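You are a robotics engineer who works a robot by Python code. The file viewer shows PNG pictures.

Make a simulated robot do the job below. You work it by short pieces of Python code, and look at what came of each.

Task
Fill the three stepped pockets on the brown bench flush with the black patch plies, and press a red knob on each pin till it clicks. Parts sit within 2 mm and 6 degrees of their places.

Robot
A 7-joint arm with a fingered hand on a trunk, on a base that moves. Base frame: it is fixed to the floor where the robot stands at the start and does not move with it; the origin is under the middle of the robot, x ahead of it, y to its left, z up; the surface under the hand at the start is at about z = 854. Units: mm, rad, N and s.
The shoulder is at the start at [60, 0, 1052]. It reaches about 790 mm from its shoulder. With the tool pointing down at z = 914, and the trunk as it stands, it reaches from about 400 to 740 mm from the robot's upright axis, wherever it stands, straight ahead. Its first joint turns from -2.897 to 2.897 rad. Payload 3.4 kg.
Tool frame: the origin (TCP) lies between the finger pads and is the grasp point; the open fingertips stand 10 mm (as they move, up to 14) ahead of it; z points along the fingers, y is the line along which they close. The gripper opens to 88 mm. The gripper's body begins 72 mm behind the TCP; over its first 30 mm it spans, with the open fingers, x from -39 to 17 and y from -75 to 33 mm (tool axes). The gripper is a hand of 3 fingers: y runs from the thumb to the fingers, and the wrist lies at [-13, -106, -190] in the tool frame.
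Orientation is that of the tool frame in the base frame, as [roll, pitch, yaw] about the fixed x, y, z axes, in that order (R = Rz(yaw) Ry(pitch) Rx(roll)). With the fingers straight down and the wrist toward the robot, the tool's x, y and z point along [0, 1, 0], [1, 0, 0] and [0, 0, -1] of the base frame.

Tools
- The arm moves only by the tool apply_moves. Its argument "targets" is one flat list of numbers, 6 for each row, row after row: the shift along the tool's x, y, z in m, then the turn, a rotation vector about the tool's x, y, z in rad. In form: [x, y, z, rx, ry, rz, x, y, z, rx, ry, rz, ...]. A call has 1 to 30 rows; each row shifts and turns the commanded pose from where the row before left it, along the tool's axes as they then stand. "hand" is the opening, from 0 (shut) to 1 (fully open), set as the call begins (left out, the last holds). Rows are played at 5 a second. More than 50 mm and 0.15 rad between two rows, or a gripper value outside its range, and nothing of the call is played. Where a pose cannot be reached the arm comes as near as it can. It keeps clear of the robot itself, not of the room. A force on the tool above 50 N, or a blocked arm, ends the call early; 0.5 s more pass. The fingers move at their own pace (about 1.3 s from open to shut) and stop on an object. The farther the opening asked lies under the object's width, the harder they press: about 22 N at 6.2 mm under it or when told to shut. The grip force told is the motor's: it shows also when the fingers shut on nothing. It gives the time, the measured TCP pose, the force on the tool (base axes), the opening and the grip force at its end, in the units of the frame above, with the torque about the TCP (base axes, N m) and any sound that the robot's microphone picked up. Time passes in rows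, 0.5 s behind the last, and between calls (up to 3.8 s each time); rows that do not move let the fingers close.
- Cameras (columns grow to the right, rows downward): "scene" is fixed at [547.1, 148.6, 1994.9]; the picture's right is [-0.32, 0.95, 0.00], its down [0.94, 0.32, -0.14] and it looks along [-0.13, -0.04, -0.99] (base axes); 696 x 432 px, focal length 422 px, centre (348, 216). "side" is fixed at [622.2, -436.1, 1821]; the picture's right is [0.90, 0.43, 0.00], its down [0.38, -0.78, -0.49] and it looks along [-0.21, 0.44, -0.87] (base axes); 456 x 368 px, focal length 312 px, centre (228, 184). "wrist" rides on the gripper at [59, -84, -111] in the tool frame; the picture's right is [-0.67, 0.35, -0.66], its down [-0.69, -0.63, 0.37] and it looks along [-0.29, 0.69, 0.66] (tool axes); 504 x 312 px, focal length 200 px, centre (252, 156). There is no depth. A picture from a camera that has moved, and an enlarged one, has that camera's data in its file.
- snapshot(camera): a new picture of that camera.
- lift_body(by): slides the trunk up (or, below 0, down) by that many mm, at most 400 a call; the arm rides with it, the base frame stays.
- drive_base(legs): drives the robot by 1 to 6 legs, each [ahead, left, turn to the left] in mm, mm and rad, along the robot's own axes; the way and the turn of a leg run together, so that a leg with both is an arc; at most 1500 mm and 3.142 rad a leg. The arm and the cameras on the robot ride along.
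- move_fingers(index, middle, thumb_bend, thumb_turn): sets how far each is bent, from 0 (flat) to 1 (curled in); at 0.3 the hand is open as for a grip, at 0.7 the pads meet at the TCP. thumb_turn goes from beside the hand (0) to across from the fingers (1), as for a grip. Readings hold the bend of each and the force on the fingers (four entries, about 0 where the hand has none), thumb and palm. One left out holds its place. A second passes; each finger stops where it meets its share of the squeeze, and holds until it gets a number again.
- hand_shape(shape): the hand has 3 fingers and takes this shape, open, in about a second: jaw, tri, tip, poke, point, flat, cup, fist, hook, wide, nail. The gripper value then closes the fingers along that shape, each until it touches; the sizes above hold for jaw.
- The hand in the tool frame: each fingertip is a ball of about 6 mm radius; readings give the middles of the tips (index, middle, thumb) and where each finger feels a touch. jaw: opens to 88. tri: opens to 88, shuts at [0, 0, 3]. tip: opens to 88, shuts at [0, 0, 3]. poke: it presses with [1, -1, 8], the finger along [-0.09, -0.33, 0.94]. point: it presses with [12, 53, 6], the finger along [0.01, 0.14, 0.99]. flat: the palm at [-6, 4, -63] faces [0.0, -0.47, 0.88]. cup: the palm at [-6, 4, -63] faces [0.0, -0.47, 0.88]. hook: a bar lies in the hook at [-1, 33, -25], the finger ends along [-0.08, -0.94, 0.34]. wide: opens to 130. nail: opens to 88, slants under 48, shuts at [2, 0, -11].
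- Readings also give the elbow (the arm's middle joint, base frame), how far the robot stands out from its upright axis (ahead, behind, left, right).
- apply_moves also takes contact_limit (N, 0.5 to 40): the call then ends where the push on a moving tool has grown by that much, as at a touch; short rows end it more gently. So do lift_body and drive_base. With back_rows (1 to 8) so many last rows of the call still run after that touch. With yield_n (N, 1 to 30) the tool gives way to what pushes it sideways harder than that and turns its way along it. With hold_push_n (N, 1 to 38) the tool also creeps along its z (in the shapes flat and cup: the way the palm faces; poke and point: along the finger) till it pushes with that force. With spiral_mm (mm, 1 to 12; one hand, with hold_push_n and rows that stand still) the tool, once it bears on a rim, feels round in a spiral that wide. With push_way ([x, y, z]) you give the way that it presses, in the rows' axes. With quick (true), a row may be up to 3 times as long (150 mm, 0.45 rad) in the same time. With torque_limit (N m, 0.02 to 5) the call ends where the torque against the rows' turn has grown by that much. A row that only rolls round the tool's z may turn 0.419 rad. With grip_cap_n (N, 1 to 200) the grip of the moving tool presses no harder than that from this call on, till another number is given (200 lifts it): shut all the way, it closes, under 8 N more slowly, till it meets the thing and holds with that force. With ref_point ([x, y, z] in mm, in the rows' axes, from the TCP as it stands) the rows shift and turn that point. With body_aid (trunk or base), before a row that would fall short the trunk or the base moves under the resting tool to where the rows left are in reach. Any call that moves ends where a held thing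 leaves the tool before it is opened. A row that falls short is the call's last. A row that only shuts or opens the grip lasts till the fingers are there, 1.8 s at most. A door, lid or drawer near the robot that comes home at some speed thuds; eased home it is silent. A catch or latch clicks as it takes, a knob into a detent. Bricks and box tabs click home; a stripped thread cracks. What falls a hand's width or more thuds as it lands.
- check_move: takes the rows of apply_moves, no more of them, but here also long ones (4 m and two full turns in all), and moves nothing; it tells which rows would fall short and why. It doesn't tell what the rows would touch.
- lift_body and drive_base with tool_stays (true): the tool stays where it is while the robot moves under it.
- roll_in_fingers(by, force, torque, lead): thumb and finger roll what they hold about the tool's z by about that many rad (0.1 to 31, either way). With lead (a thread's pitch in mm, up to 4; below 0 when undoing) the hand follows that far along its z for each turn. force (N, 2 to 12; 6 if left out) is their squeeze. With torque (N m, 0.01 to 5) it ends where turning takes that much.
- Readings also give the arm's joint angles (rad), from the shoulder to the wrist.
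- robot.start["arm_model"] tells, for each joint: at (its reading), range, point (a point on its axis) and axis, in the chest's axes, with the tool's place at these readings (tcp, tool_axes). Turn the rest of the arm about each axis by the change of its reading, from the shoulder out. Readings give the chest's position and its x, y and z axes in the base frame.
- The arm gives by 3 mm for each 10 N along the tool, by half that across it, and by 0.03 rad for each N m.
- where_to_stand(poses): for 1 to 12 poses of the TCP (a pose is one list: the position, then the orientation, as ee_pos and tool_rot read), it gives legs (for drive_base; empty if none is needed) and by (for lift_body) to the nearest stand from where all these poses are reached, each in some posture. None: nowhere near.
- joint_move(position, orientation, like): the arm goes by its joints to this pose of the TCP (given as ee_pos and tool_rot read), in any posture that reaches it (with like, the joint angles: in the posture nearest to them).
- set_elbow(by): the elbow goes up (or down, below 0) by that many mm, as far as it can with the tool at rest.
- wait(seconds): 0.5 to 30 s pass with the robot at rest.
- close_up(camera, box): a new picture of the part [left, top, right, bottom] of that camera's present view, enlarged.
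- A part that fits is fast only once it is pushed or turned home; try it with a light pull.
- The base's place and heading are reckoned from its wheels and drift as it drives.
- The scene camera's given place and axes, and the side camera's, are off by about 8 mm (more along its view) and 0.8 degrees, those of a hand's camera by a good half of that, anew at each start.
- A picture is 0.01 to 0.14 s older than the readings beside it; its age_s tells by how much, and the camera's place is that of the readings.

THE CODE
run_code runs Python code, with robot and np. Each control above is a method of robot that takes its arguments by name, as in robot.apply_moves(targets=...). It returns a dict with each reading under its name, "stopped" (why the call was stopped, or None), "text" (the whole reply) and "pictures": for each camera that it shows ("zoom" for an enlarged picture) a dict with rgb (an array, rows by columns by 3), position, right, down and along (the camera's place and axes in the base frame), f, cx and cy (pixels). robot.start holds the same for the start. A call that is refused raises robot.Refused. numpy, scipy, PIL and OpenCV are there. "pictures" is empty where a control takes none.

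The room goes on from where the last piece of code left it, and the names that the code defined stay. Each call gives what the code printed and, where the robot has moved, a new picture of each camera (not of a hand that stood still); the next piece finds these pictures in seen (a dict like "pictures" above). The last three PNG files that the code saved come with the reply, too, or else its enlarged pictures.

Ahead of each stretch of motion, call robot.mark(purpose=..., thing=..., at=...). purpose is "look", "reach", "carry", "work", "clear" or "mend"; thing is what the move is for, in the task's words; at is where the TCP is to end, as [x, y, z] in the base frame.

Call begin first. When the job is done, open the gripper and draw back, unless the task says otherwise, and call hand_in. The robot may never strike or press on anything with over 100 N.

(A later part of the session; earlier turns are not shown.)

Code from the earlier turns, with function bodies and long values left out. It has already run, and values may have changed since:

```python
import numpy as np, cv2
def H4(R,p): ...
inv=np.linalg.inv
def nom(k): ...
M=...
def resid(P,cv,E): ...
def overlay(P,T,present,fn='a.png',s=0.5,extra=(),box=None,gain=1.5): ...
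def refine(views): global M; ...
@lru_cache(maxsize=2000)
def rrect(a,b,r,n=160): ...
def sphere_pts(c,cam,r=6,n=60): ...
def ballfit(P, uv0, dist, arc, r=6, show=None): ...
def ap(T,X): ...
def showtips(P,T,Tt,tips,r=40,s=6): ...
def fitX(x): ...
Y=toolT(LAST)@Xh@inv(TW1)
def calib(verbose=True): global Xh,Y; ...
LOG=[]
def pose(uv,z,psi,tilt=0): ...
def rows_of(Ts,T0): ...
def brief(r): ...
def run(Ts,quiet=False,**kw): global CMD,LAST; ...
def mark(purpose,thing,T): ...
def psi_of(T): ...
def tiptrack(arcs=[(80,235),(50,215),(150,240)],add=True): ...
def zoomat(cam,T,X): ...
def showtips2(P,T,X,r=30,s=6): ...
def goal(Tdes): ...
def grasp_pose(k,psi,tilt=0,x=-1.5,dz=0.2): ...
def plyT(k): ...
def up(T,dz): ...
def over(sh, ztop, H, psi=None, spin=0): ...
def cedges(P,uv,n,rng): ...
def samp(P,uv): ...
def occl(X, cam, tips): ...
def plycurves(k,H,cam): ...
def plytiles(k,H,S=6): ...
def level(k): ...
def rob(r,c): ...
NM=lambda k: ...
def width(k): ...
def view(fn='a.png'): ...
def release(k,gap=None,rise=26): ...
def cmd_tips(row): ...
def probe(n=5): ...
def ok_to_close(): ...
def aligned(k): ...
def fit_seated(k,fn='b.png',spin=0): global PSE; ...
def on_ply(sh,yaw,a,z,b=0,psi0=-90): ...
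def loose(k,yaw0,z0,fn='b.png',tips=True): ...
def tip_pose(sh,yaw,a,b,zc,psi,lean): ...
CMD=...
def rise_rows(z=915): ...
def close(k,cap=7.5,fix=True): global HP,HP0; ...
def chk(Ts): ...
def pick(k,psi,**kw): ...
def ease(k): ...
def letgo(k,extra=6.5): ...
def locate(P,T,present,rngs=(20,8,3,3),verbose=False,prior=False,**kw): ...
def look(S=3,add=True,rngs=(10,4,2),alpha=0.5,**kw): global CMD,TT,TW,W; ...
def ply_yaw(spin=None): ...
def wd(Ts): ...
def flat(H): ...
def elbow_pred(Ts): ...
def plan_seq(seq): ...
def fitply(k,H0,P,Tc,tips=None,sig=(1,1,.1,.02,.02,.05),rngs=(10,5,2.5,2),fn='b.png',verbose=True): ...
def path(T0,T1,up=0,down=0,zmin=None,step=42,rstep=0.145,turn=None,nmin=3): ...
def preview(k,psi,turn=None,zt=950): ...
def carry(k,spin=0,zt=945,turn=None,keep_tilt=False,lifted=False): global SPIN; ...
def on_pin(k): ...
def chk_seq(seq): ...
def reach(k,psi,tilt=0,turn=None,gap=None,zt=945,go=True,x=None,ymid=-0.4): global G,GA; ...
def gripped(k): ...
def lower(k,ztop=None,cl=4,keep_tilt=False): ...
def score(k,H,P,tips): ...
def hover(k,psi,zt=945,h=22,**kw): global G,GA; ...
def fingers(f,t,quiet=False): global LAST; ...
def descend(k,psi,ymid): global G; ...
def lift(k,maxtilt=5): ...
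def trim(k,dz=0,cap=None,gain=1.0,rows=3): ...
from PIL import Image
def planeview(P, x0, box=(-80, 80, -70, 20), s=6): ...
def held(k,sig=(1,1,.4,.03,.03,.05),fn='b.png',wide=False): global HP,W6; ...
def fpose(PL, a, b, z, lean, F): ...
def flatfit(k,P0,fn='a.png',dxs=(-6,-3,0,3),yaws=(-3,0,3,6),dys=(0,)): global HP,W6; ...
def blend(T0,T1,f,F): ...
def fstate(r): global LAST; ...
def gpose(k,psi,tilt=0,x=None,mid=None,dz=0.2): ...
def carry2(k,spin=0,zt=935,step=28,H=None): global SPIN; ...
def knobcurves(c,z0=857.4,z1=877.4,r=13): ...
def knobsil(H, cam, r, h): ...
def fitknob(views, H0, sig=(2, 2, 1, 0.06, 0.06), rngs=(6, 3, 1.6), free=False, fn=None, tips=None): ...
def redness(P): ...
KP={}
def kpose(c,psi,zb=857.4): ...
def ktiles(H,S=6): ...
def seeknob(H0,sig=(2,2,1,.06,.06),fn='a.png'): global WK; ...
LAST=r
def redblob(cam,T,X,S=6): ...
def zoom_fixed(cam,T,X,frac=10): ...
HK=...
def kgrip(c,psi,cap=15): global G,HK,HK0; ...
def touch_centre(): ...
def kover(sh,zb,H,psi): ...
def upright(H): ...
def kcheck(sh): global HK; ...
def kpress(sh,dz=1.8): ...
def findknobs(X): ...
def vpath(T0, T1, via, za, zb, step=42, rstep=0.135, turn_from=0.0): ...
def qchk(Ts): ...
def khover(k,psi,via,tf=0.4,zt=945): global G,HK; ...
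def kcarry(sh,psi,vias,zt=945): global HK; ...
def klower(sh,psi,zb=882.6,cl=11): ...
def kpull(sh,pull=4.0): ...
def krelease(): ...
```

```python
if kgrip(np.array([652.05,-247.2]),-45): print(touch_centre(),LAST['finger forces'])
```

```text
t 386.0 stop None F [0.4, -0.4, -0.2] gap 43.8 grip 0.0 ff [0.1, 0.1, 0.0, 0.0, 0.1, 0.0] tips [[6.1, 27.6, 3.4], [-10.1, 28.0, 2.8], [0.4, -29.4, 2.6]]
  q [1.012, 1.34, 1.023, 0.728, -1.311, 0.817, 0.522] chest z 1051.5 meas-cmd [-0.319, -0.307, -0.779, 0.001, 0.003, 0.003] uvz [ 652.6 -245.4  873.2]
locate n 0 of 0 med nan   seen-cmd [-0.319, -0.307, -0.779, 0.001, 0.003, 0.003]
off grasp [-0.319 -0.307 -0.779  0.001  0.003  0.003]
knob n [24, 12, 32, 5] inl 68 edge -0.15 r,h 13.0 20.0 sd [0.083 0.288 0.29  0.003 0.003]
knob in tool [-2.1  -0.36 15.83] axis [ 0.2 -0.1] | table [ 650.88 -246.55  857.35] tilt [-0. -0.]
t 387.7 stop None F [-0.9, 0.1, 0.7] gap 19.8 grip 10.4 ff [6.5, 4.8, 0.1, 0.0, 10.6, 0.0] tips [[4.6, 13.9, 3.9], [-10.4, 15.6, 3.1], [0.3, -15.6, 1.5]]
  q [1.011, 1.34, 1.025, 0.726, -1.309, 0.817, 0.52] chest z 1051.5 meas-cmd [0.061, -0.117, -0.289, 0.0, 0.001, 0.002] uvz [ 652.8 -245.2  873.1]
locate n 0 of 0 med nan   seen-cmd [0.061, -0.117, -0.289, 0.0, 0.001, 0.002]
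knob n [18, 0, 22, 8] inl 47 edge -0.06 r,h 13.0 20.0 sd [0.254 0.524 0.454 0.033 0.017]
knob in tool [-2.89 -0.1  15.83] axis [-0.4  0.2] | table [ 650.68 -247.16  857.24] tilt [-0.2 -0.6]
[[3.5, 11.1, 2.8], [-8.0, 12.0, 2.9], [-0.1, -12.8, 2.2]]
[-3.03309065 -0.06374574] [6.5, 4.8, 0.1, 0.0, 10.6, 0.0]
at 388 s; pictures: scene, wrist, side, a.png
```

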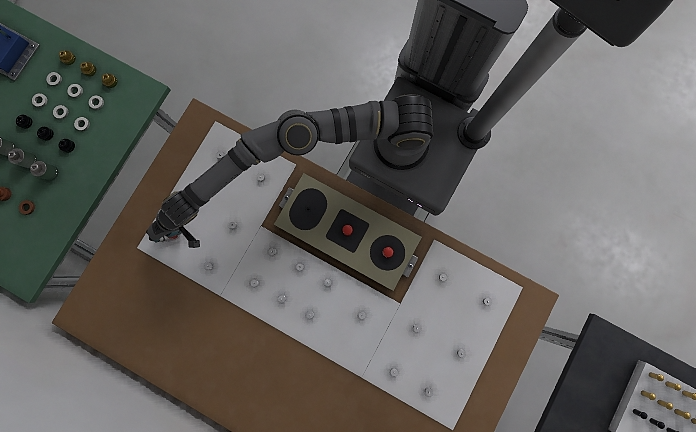

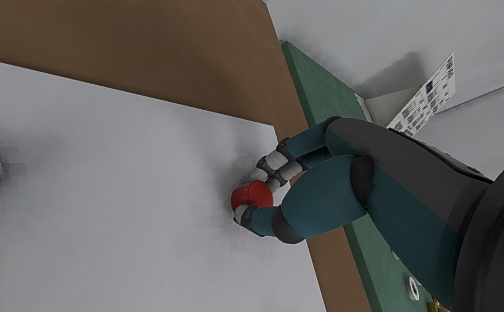

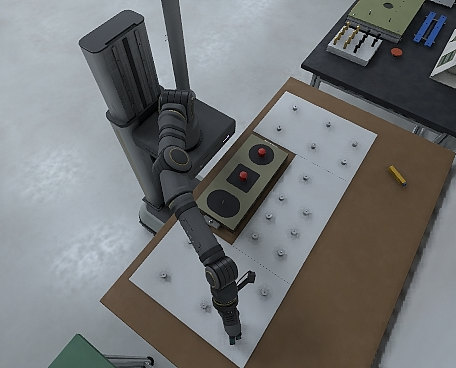

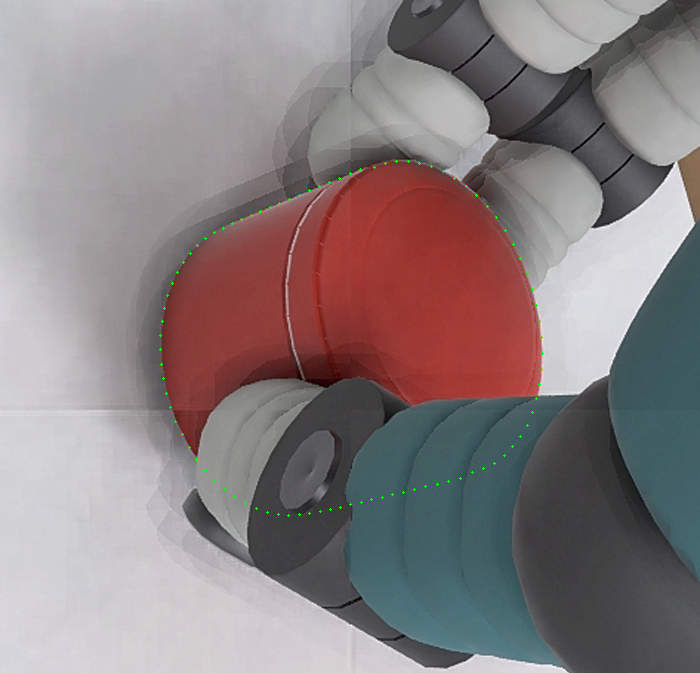

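```python
HK[:3,3]=[-2.8,-0.25,15.6]
kcarry('O',-90,[((510,-120),-0.2),((470,-140),-0.3),((430,-160),-0.4)])
```

```text
(510, -120) -0.2 every row is in reach
[[651.0, -247.0, 863.0], [651.0, -247.0, 877.0], [650.0, -246.0, 889.0], [638.0, -236.0, 913.0], [610.0, -210.0, 927.0], [580.0, -182.0, 931.0], [551.0, -152.0, 933.0], [524.0, -121.0, 934.0], [498.0, -88.0, 934.0], [475.0, -54.0, 933.0], [453.0, -19.0, 932.0], [432.0, 16.0, 927.0], [419.0, 40.0, 917.0], [417.0, 44.0, 906.0]]
t 392.0 stop None F [-0.3, 0.3, -0.7] gap 19.0 grip 10.6 ff [5.9, 4.5, 0.0, 0.1, 8.9, 0.1] tips [[5.1, 12.5, 3.1], [-9.1, 14.9, 3.1], [0.4, -16.5, 1.9]]
  q [1.627, -0.115, 1.515, 2.402, -0.763, 0.82, 2.0] chest z 1051.7 meas-cmd [-0.414, 0.676, 2.929, -0.002, -0.002, -0.005] uvz [419.2  42.6 918.7]
locate n 203 of 205 med 0.17   seen-cmd [-1.065, 0.347, 1.492, -0.004, -0.003, -0.003]
knob n [20, 0, 22, 12] inl 54 edge -0.03 r,h 13.0 20.0 sd [0.202 0.43  0.357 0.032 0.014]
knob in tool [-2.72 -0.7  15.67] axis [-1.4  0. ] | table [415.77  43.53 904.46] tilt [-1.3  0.2]
touch centre [-3.44 -0.99] [[2.0, 10.6, 3.7], [-8.0, 10.7, 3.8], [-0.9, -13.2, 2.0]] off pin [-1.04  0.03]
at 392 s; pictures: scene, wrist, side, a.png
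```

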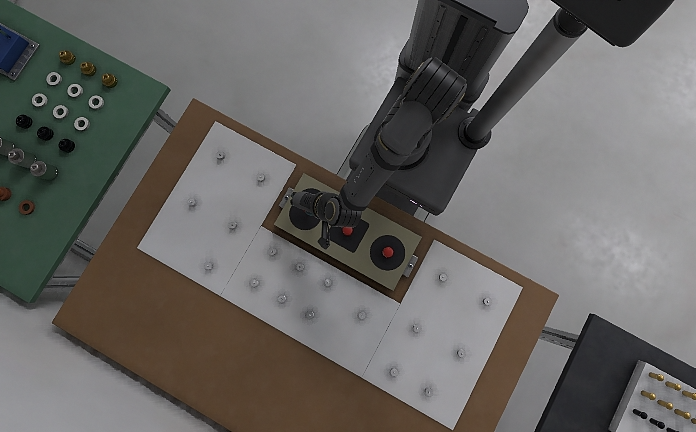

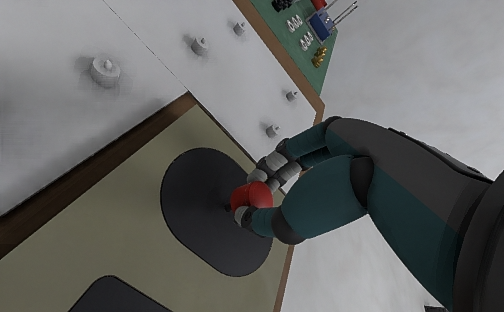

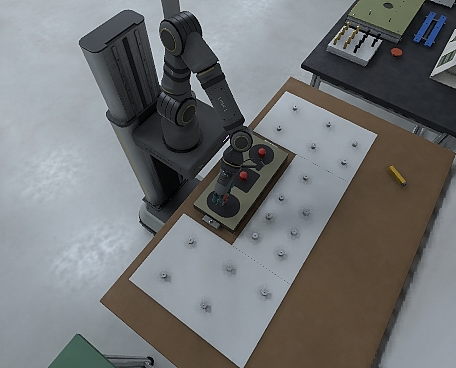

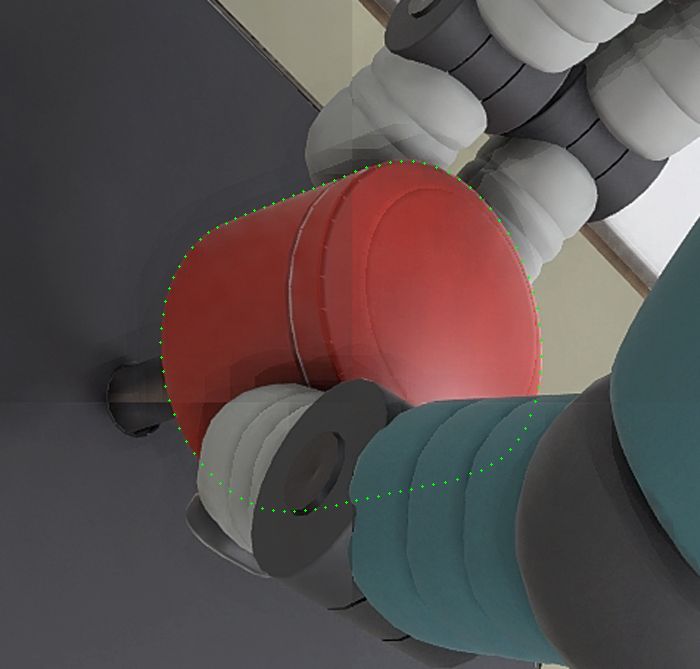

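```python
h=klower('O',-90); print(h)
if h and 'snap' in str(h): kpull('O')
```

```text
t 394.2 stop None F [1.2, 2.4, 6.4] gap 19.6 grip 15.5 ff [8.1, 5.8, 0.1, 0.0, 13.9, 0.1] tips [[5.1, 12.5, 3.1], [-10.1, 13.5, 2.8], [0.9, -16.9, 1.6]]
  q [1.934, -0.267, 1.801, 2.41, -0.637, 0.682, 1.941] chest z 1051.8 meas-cmd [-0.244, 0.711, -0.717, -0.004, -0.002, -0.006] uvz [419.3  42.1 899. ]
   heard snap
locate n 169 of 178 med 0.15   seen-cmd [0.341, 0.546, -0.664, -0.005, -0.003, -0.005]
knob n [18, 0, 22, 12] inl 51 edge 0.15 r,h 13.0 20.0 sd [0.216 0.569 0.531 0.031 0.014]
knob in tool [-3.47 -0.63 15.19] axis [-0.4  0.6] | table [416.37  42.8  883.75] tilt [-0.3 -0.3]
touch [[2.5, 10.4, 2.7], [-7.9, 11.3, 2.6], [0.3, -14.1, 1.8]] off pin [-0.45 -0.71] moment [0.03, 0.0, 0.03]
snap
t 395.3 stop None F [3.8, 2.6, -4.4] gap 18.3 grip 14.9 ff [7.7, 4.8, 0.1, 0.1, 13.4, 0.0] tips [[5.1, 12.5, 3.1], [-8.7, 14.3, 2.5], [0.9, -16.9, 1.6]]
  q [1.904, -0.251, 1.773, 2.414, -0.649, 0.693, 1.948] chest z 1051.6 meas-cmd [-0.714, 0.28, 2.504, -0.002, -0.002, -0.005] uvz [418.8  42.5 900.4]
locate n 192 of 195 med 0.16   seen-cmd [-0.216, 0.273, 2.411, -0.004, -0.002, -0.004]
knob n [20, 0, 22, 13] inl 54 edge -0.01 r,h 13.0 20.0 sd [0.205 0.556 0.537 0.032 0.014]
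knob in tool [-2.38 -1.08 15.7 ] axis [-0.1  0.3] | table [416.89  43.53 884.78] tilt [ 0.1 -0. ]
touch [[2.7, 11.4, 3.1], [-6.7, 11.0, 3.0], [0.0, -13.2, 2.2]] off pin [0.08 0.03] moment [0.0, -0.03, 0.01]
at 395 s; pictures: scene, wrist, side, a.png
```

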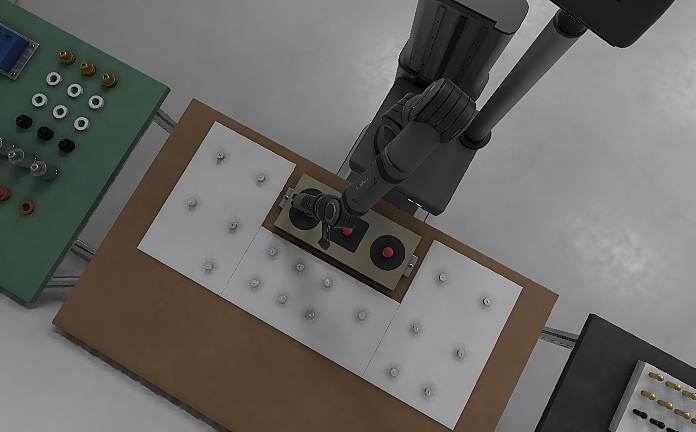

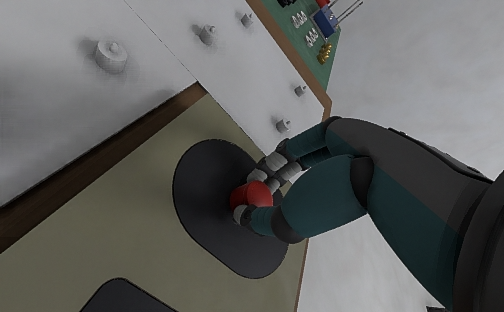

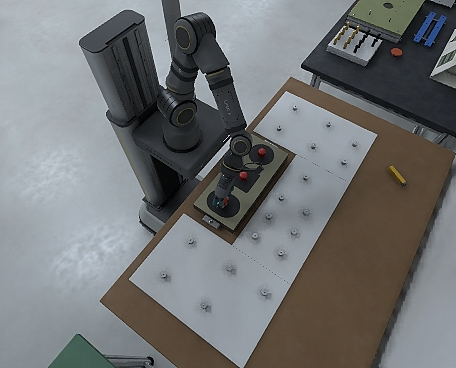

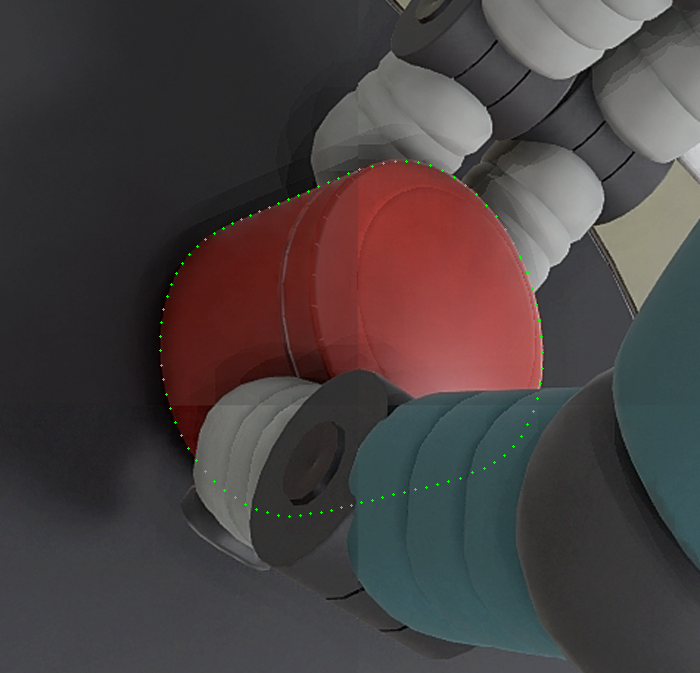

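```python
krelease()
look(3,add=False,alpha=0.3); seeknob(inv(TT)@H4(np.eye(3),np.r_[M['c']['PO'],884.6]),sig=(.3,.3,1,.02,.02),fn='b.png')
T1=Y@pose((440,-70),1010,-90); Ts=rise_rows(924); Ts+=path(Ts[-1],T1,up=45,down=-0.1)
c=qchk(Ts); print(c)
if 'every row is in reach' in c:
    mark('clear','red knob',T1); run(Ts,hand=1.0); print(LAST['finger_gap'],LAST['fingertips'])
```

```text
t 396.5 stop None F [0.2, -0.3, 0.2] gap 41.4 grip 0.0 ff [0.1, 0.1, 0.0, 0.0, 0.0, 0.0] tips [[5.1, 26.9, 3.2], [-9.0, 26.7, 3.6], [0.3, -29.1, 3.2]]
  q [1.908, -0.255, 1.777, 2.416, -0.648, 0.689, 1.948] chest z 1051.7 meas-cmd [-1.652, 0.126, 0.705, -0.003, -0.001, -0.004] uvz [417.9  42.7 900.6]
locate n 187 of 193 med 0.18   seen-cmd [-1.309, 1.118, 1.106, -0.005, -0.002, -0.003]
knob n [25, 12, 32, 14] inl 78 edge 0.04 r,h 13.0 20.0 sd [0.193 0.233 0.327 0.016 0.012]
knob in tool [-1.35 -1.89 15.49] axis [-0.3  0.4] | table [416.83  43.49 884.69] tilt [-0.1 -0.1]
every row is in reach
t 398.7 stop None F [-0.7, 0.6, 0.1] gap 81.8 grip 0.1 ff [0.0, 0.0, 0.0, 0.1, 0.0, 0.1] tips [[4.9, 48.9, 1.6], [-10.1, 49.3, 4.3], [-0.4, -49.6, 0.9]]
  q [1.456, -0.026, 1.002, 2.075, -0.724, 0.895, 1.517] chest z 1051.7 meas-cmd [0.554, 1.675, 0.406, -0.0, 0.006, -0.002] uvz [ 440.6  -71.7 1009.6]
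81.8 [[4.9, 48.9, 1.6], [-10.1, 49.3, 4.3], [-0.4, -49.6, 0.9]]
at 399 s; pictures: scene, wrist, side, b.png
```

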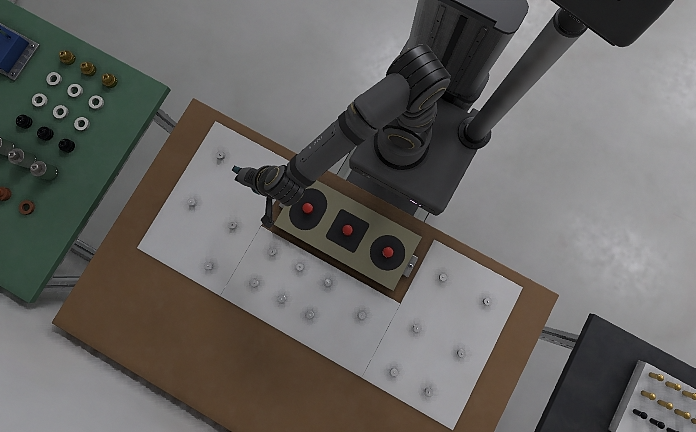

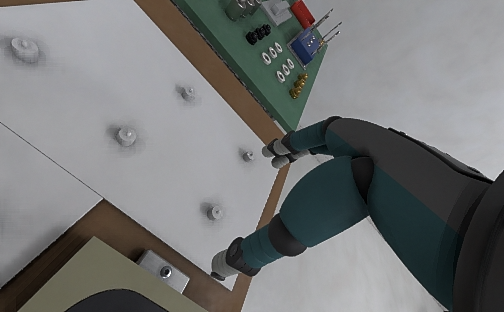

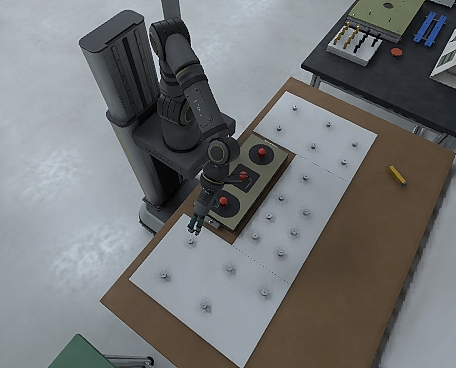

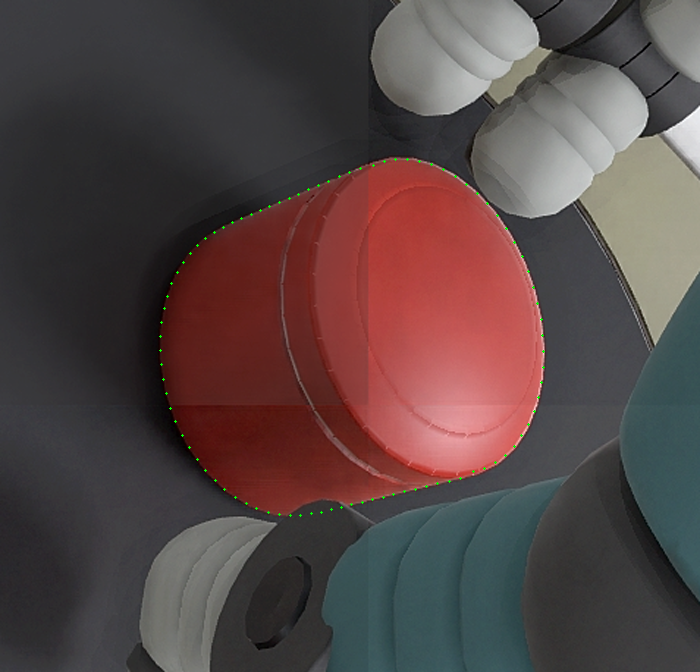

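```python
a=robot.close_up(camera='scene',box=[260,160,440,300])['pictures']['zoom']['rgb']
b=robot.close_up(camera='side',box=[180,125,305,250])['pictures']['zoom']['rgb']
g=lambda im:(255*np.clip(im/255*1.5,0,1)**0.8).astype(np.uint8)
Image.fromarray(g(a)).resize((int(a.shape[1]*1.6),int(a.shape[0]*1.6)),Image.BICUBIC).save('a.png')
Image.fromarray(g(b)).resize((int(b.shape[1]*2),int(b.shape[0]*2)),Image.BICUBIC).save('b.png')
s0=robot.start['pictures']; 
n1=robot.snapshot(camera='scene')['pictures']['scene']['rgb']; n2=robot.snapshot(camera='side')['pictures']['side']['rgb']
top=np.hstack([s0['scene']['rgb'],n1]); bot=np.hstack([s0['side']['rgb'],n2]); bot=cv2.copyMakeBorder(bot,0,0,0,top.shape[1]-bot.shape[1],cv2.BORDER_CONSTANT)
Image.fromarray(np.vstack([top,bot])).save('c.png')
print([ (round(t,1),d.get('heard')) for t,_,d in LOG if d.get('heard')], [ (round(t,1),d.get('stopped')) for t,_,d in LOG if d.get('stopped')])
```

```text
[(359.7, 'snap'), (378.3, 'snap'), (394.2, 'snap')] [(43.6, "stopped in row 2: the force on the tool changed by as much as was asked; the commanded pose now lies on the row's line, as far along as the tool got"), (292.4, 'stopped in row 11: the held thing left the tool; the commanded pose is now the measured one')]
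at 402 s; pictures: a.png, b.png, c.png
```

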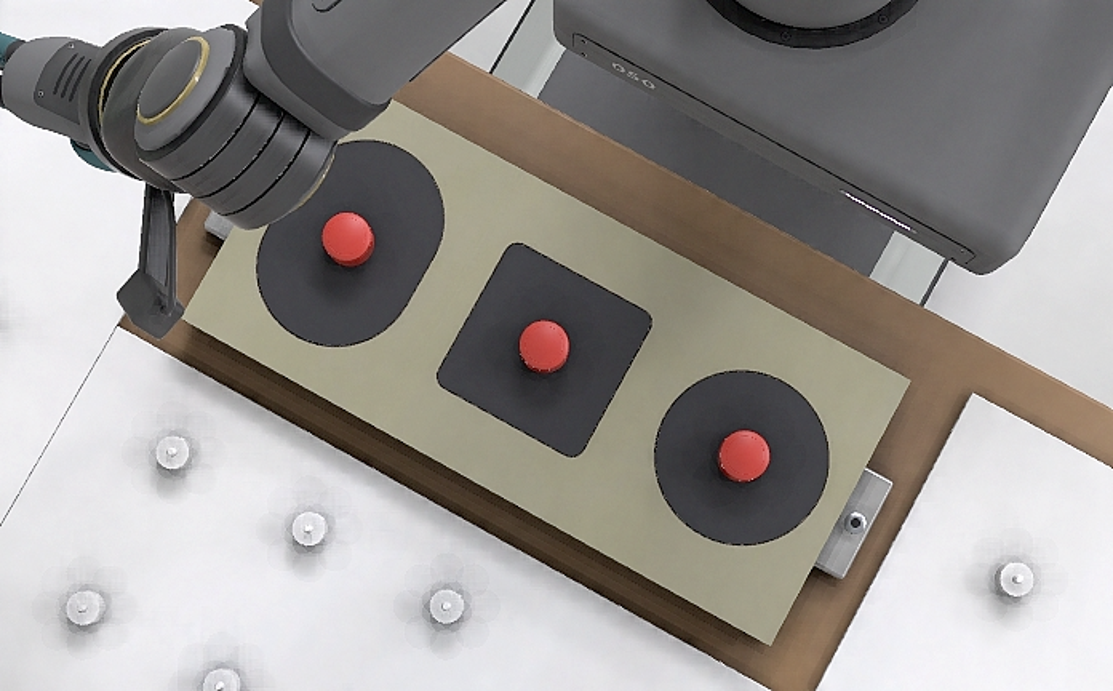

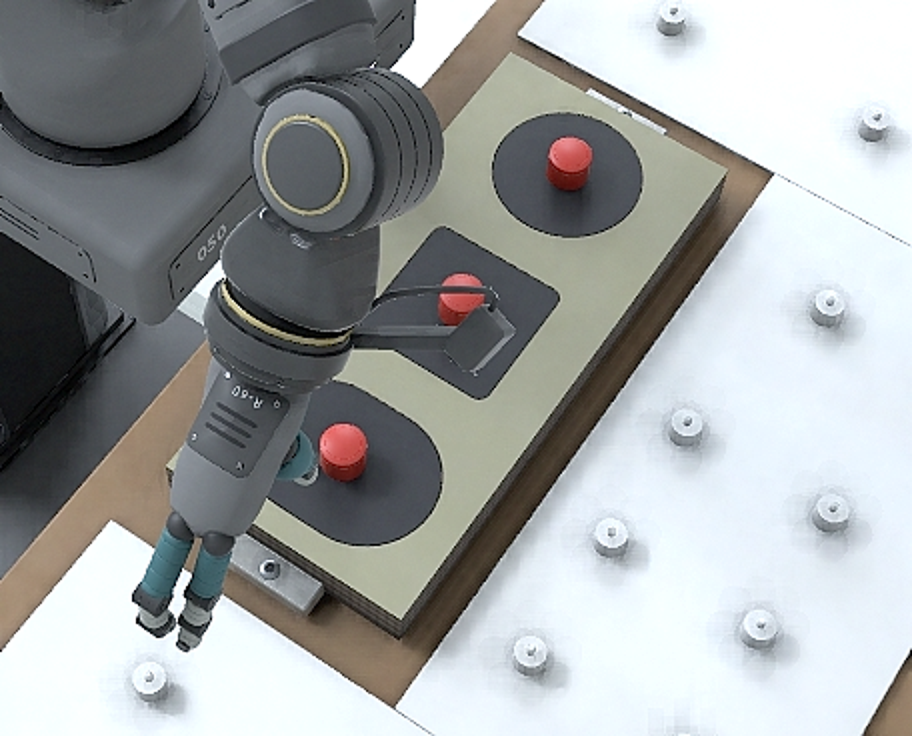

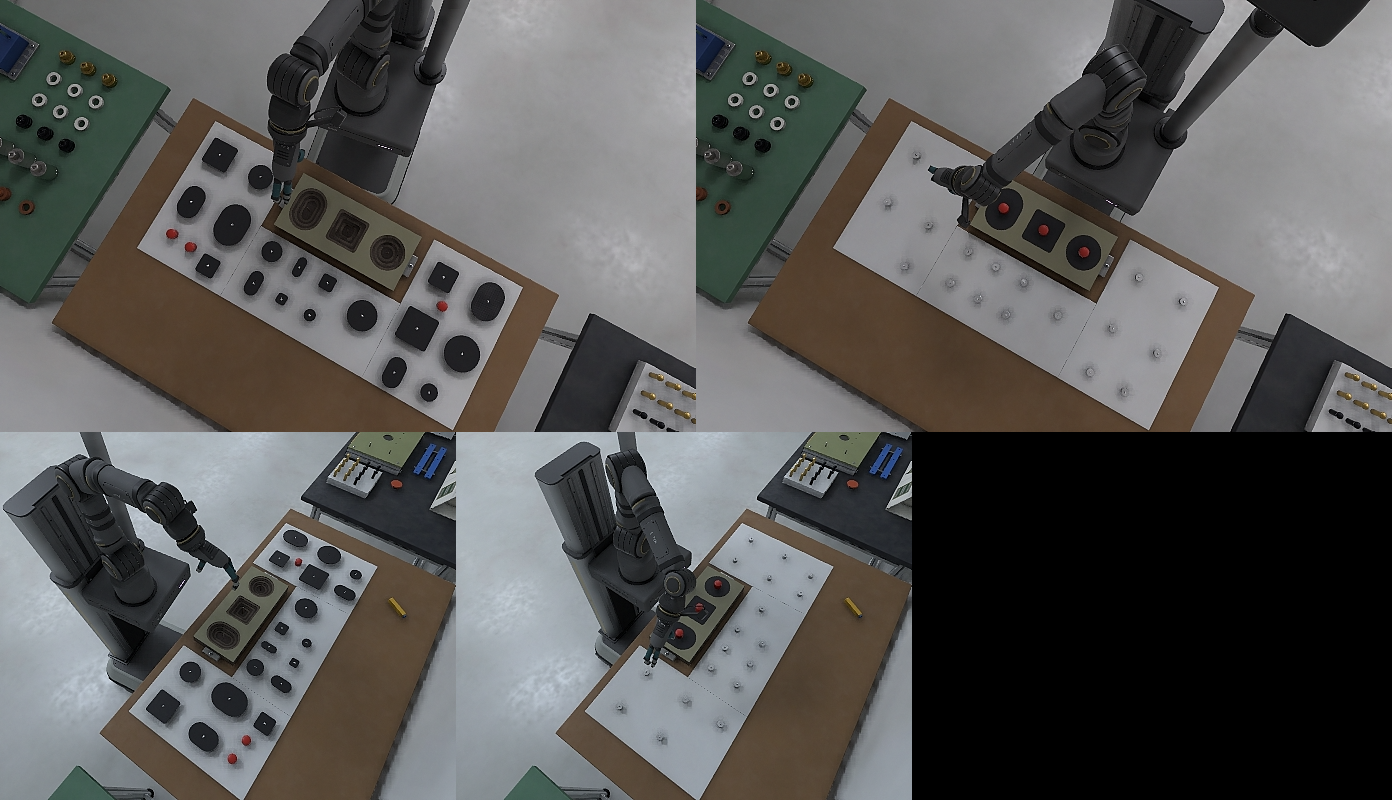

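Request:
hand_in()

```text
Handed in.
```

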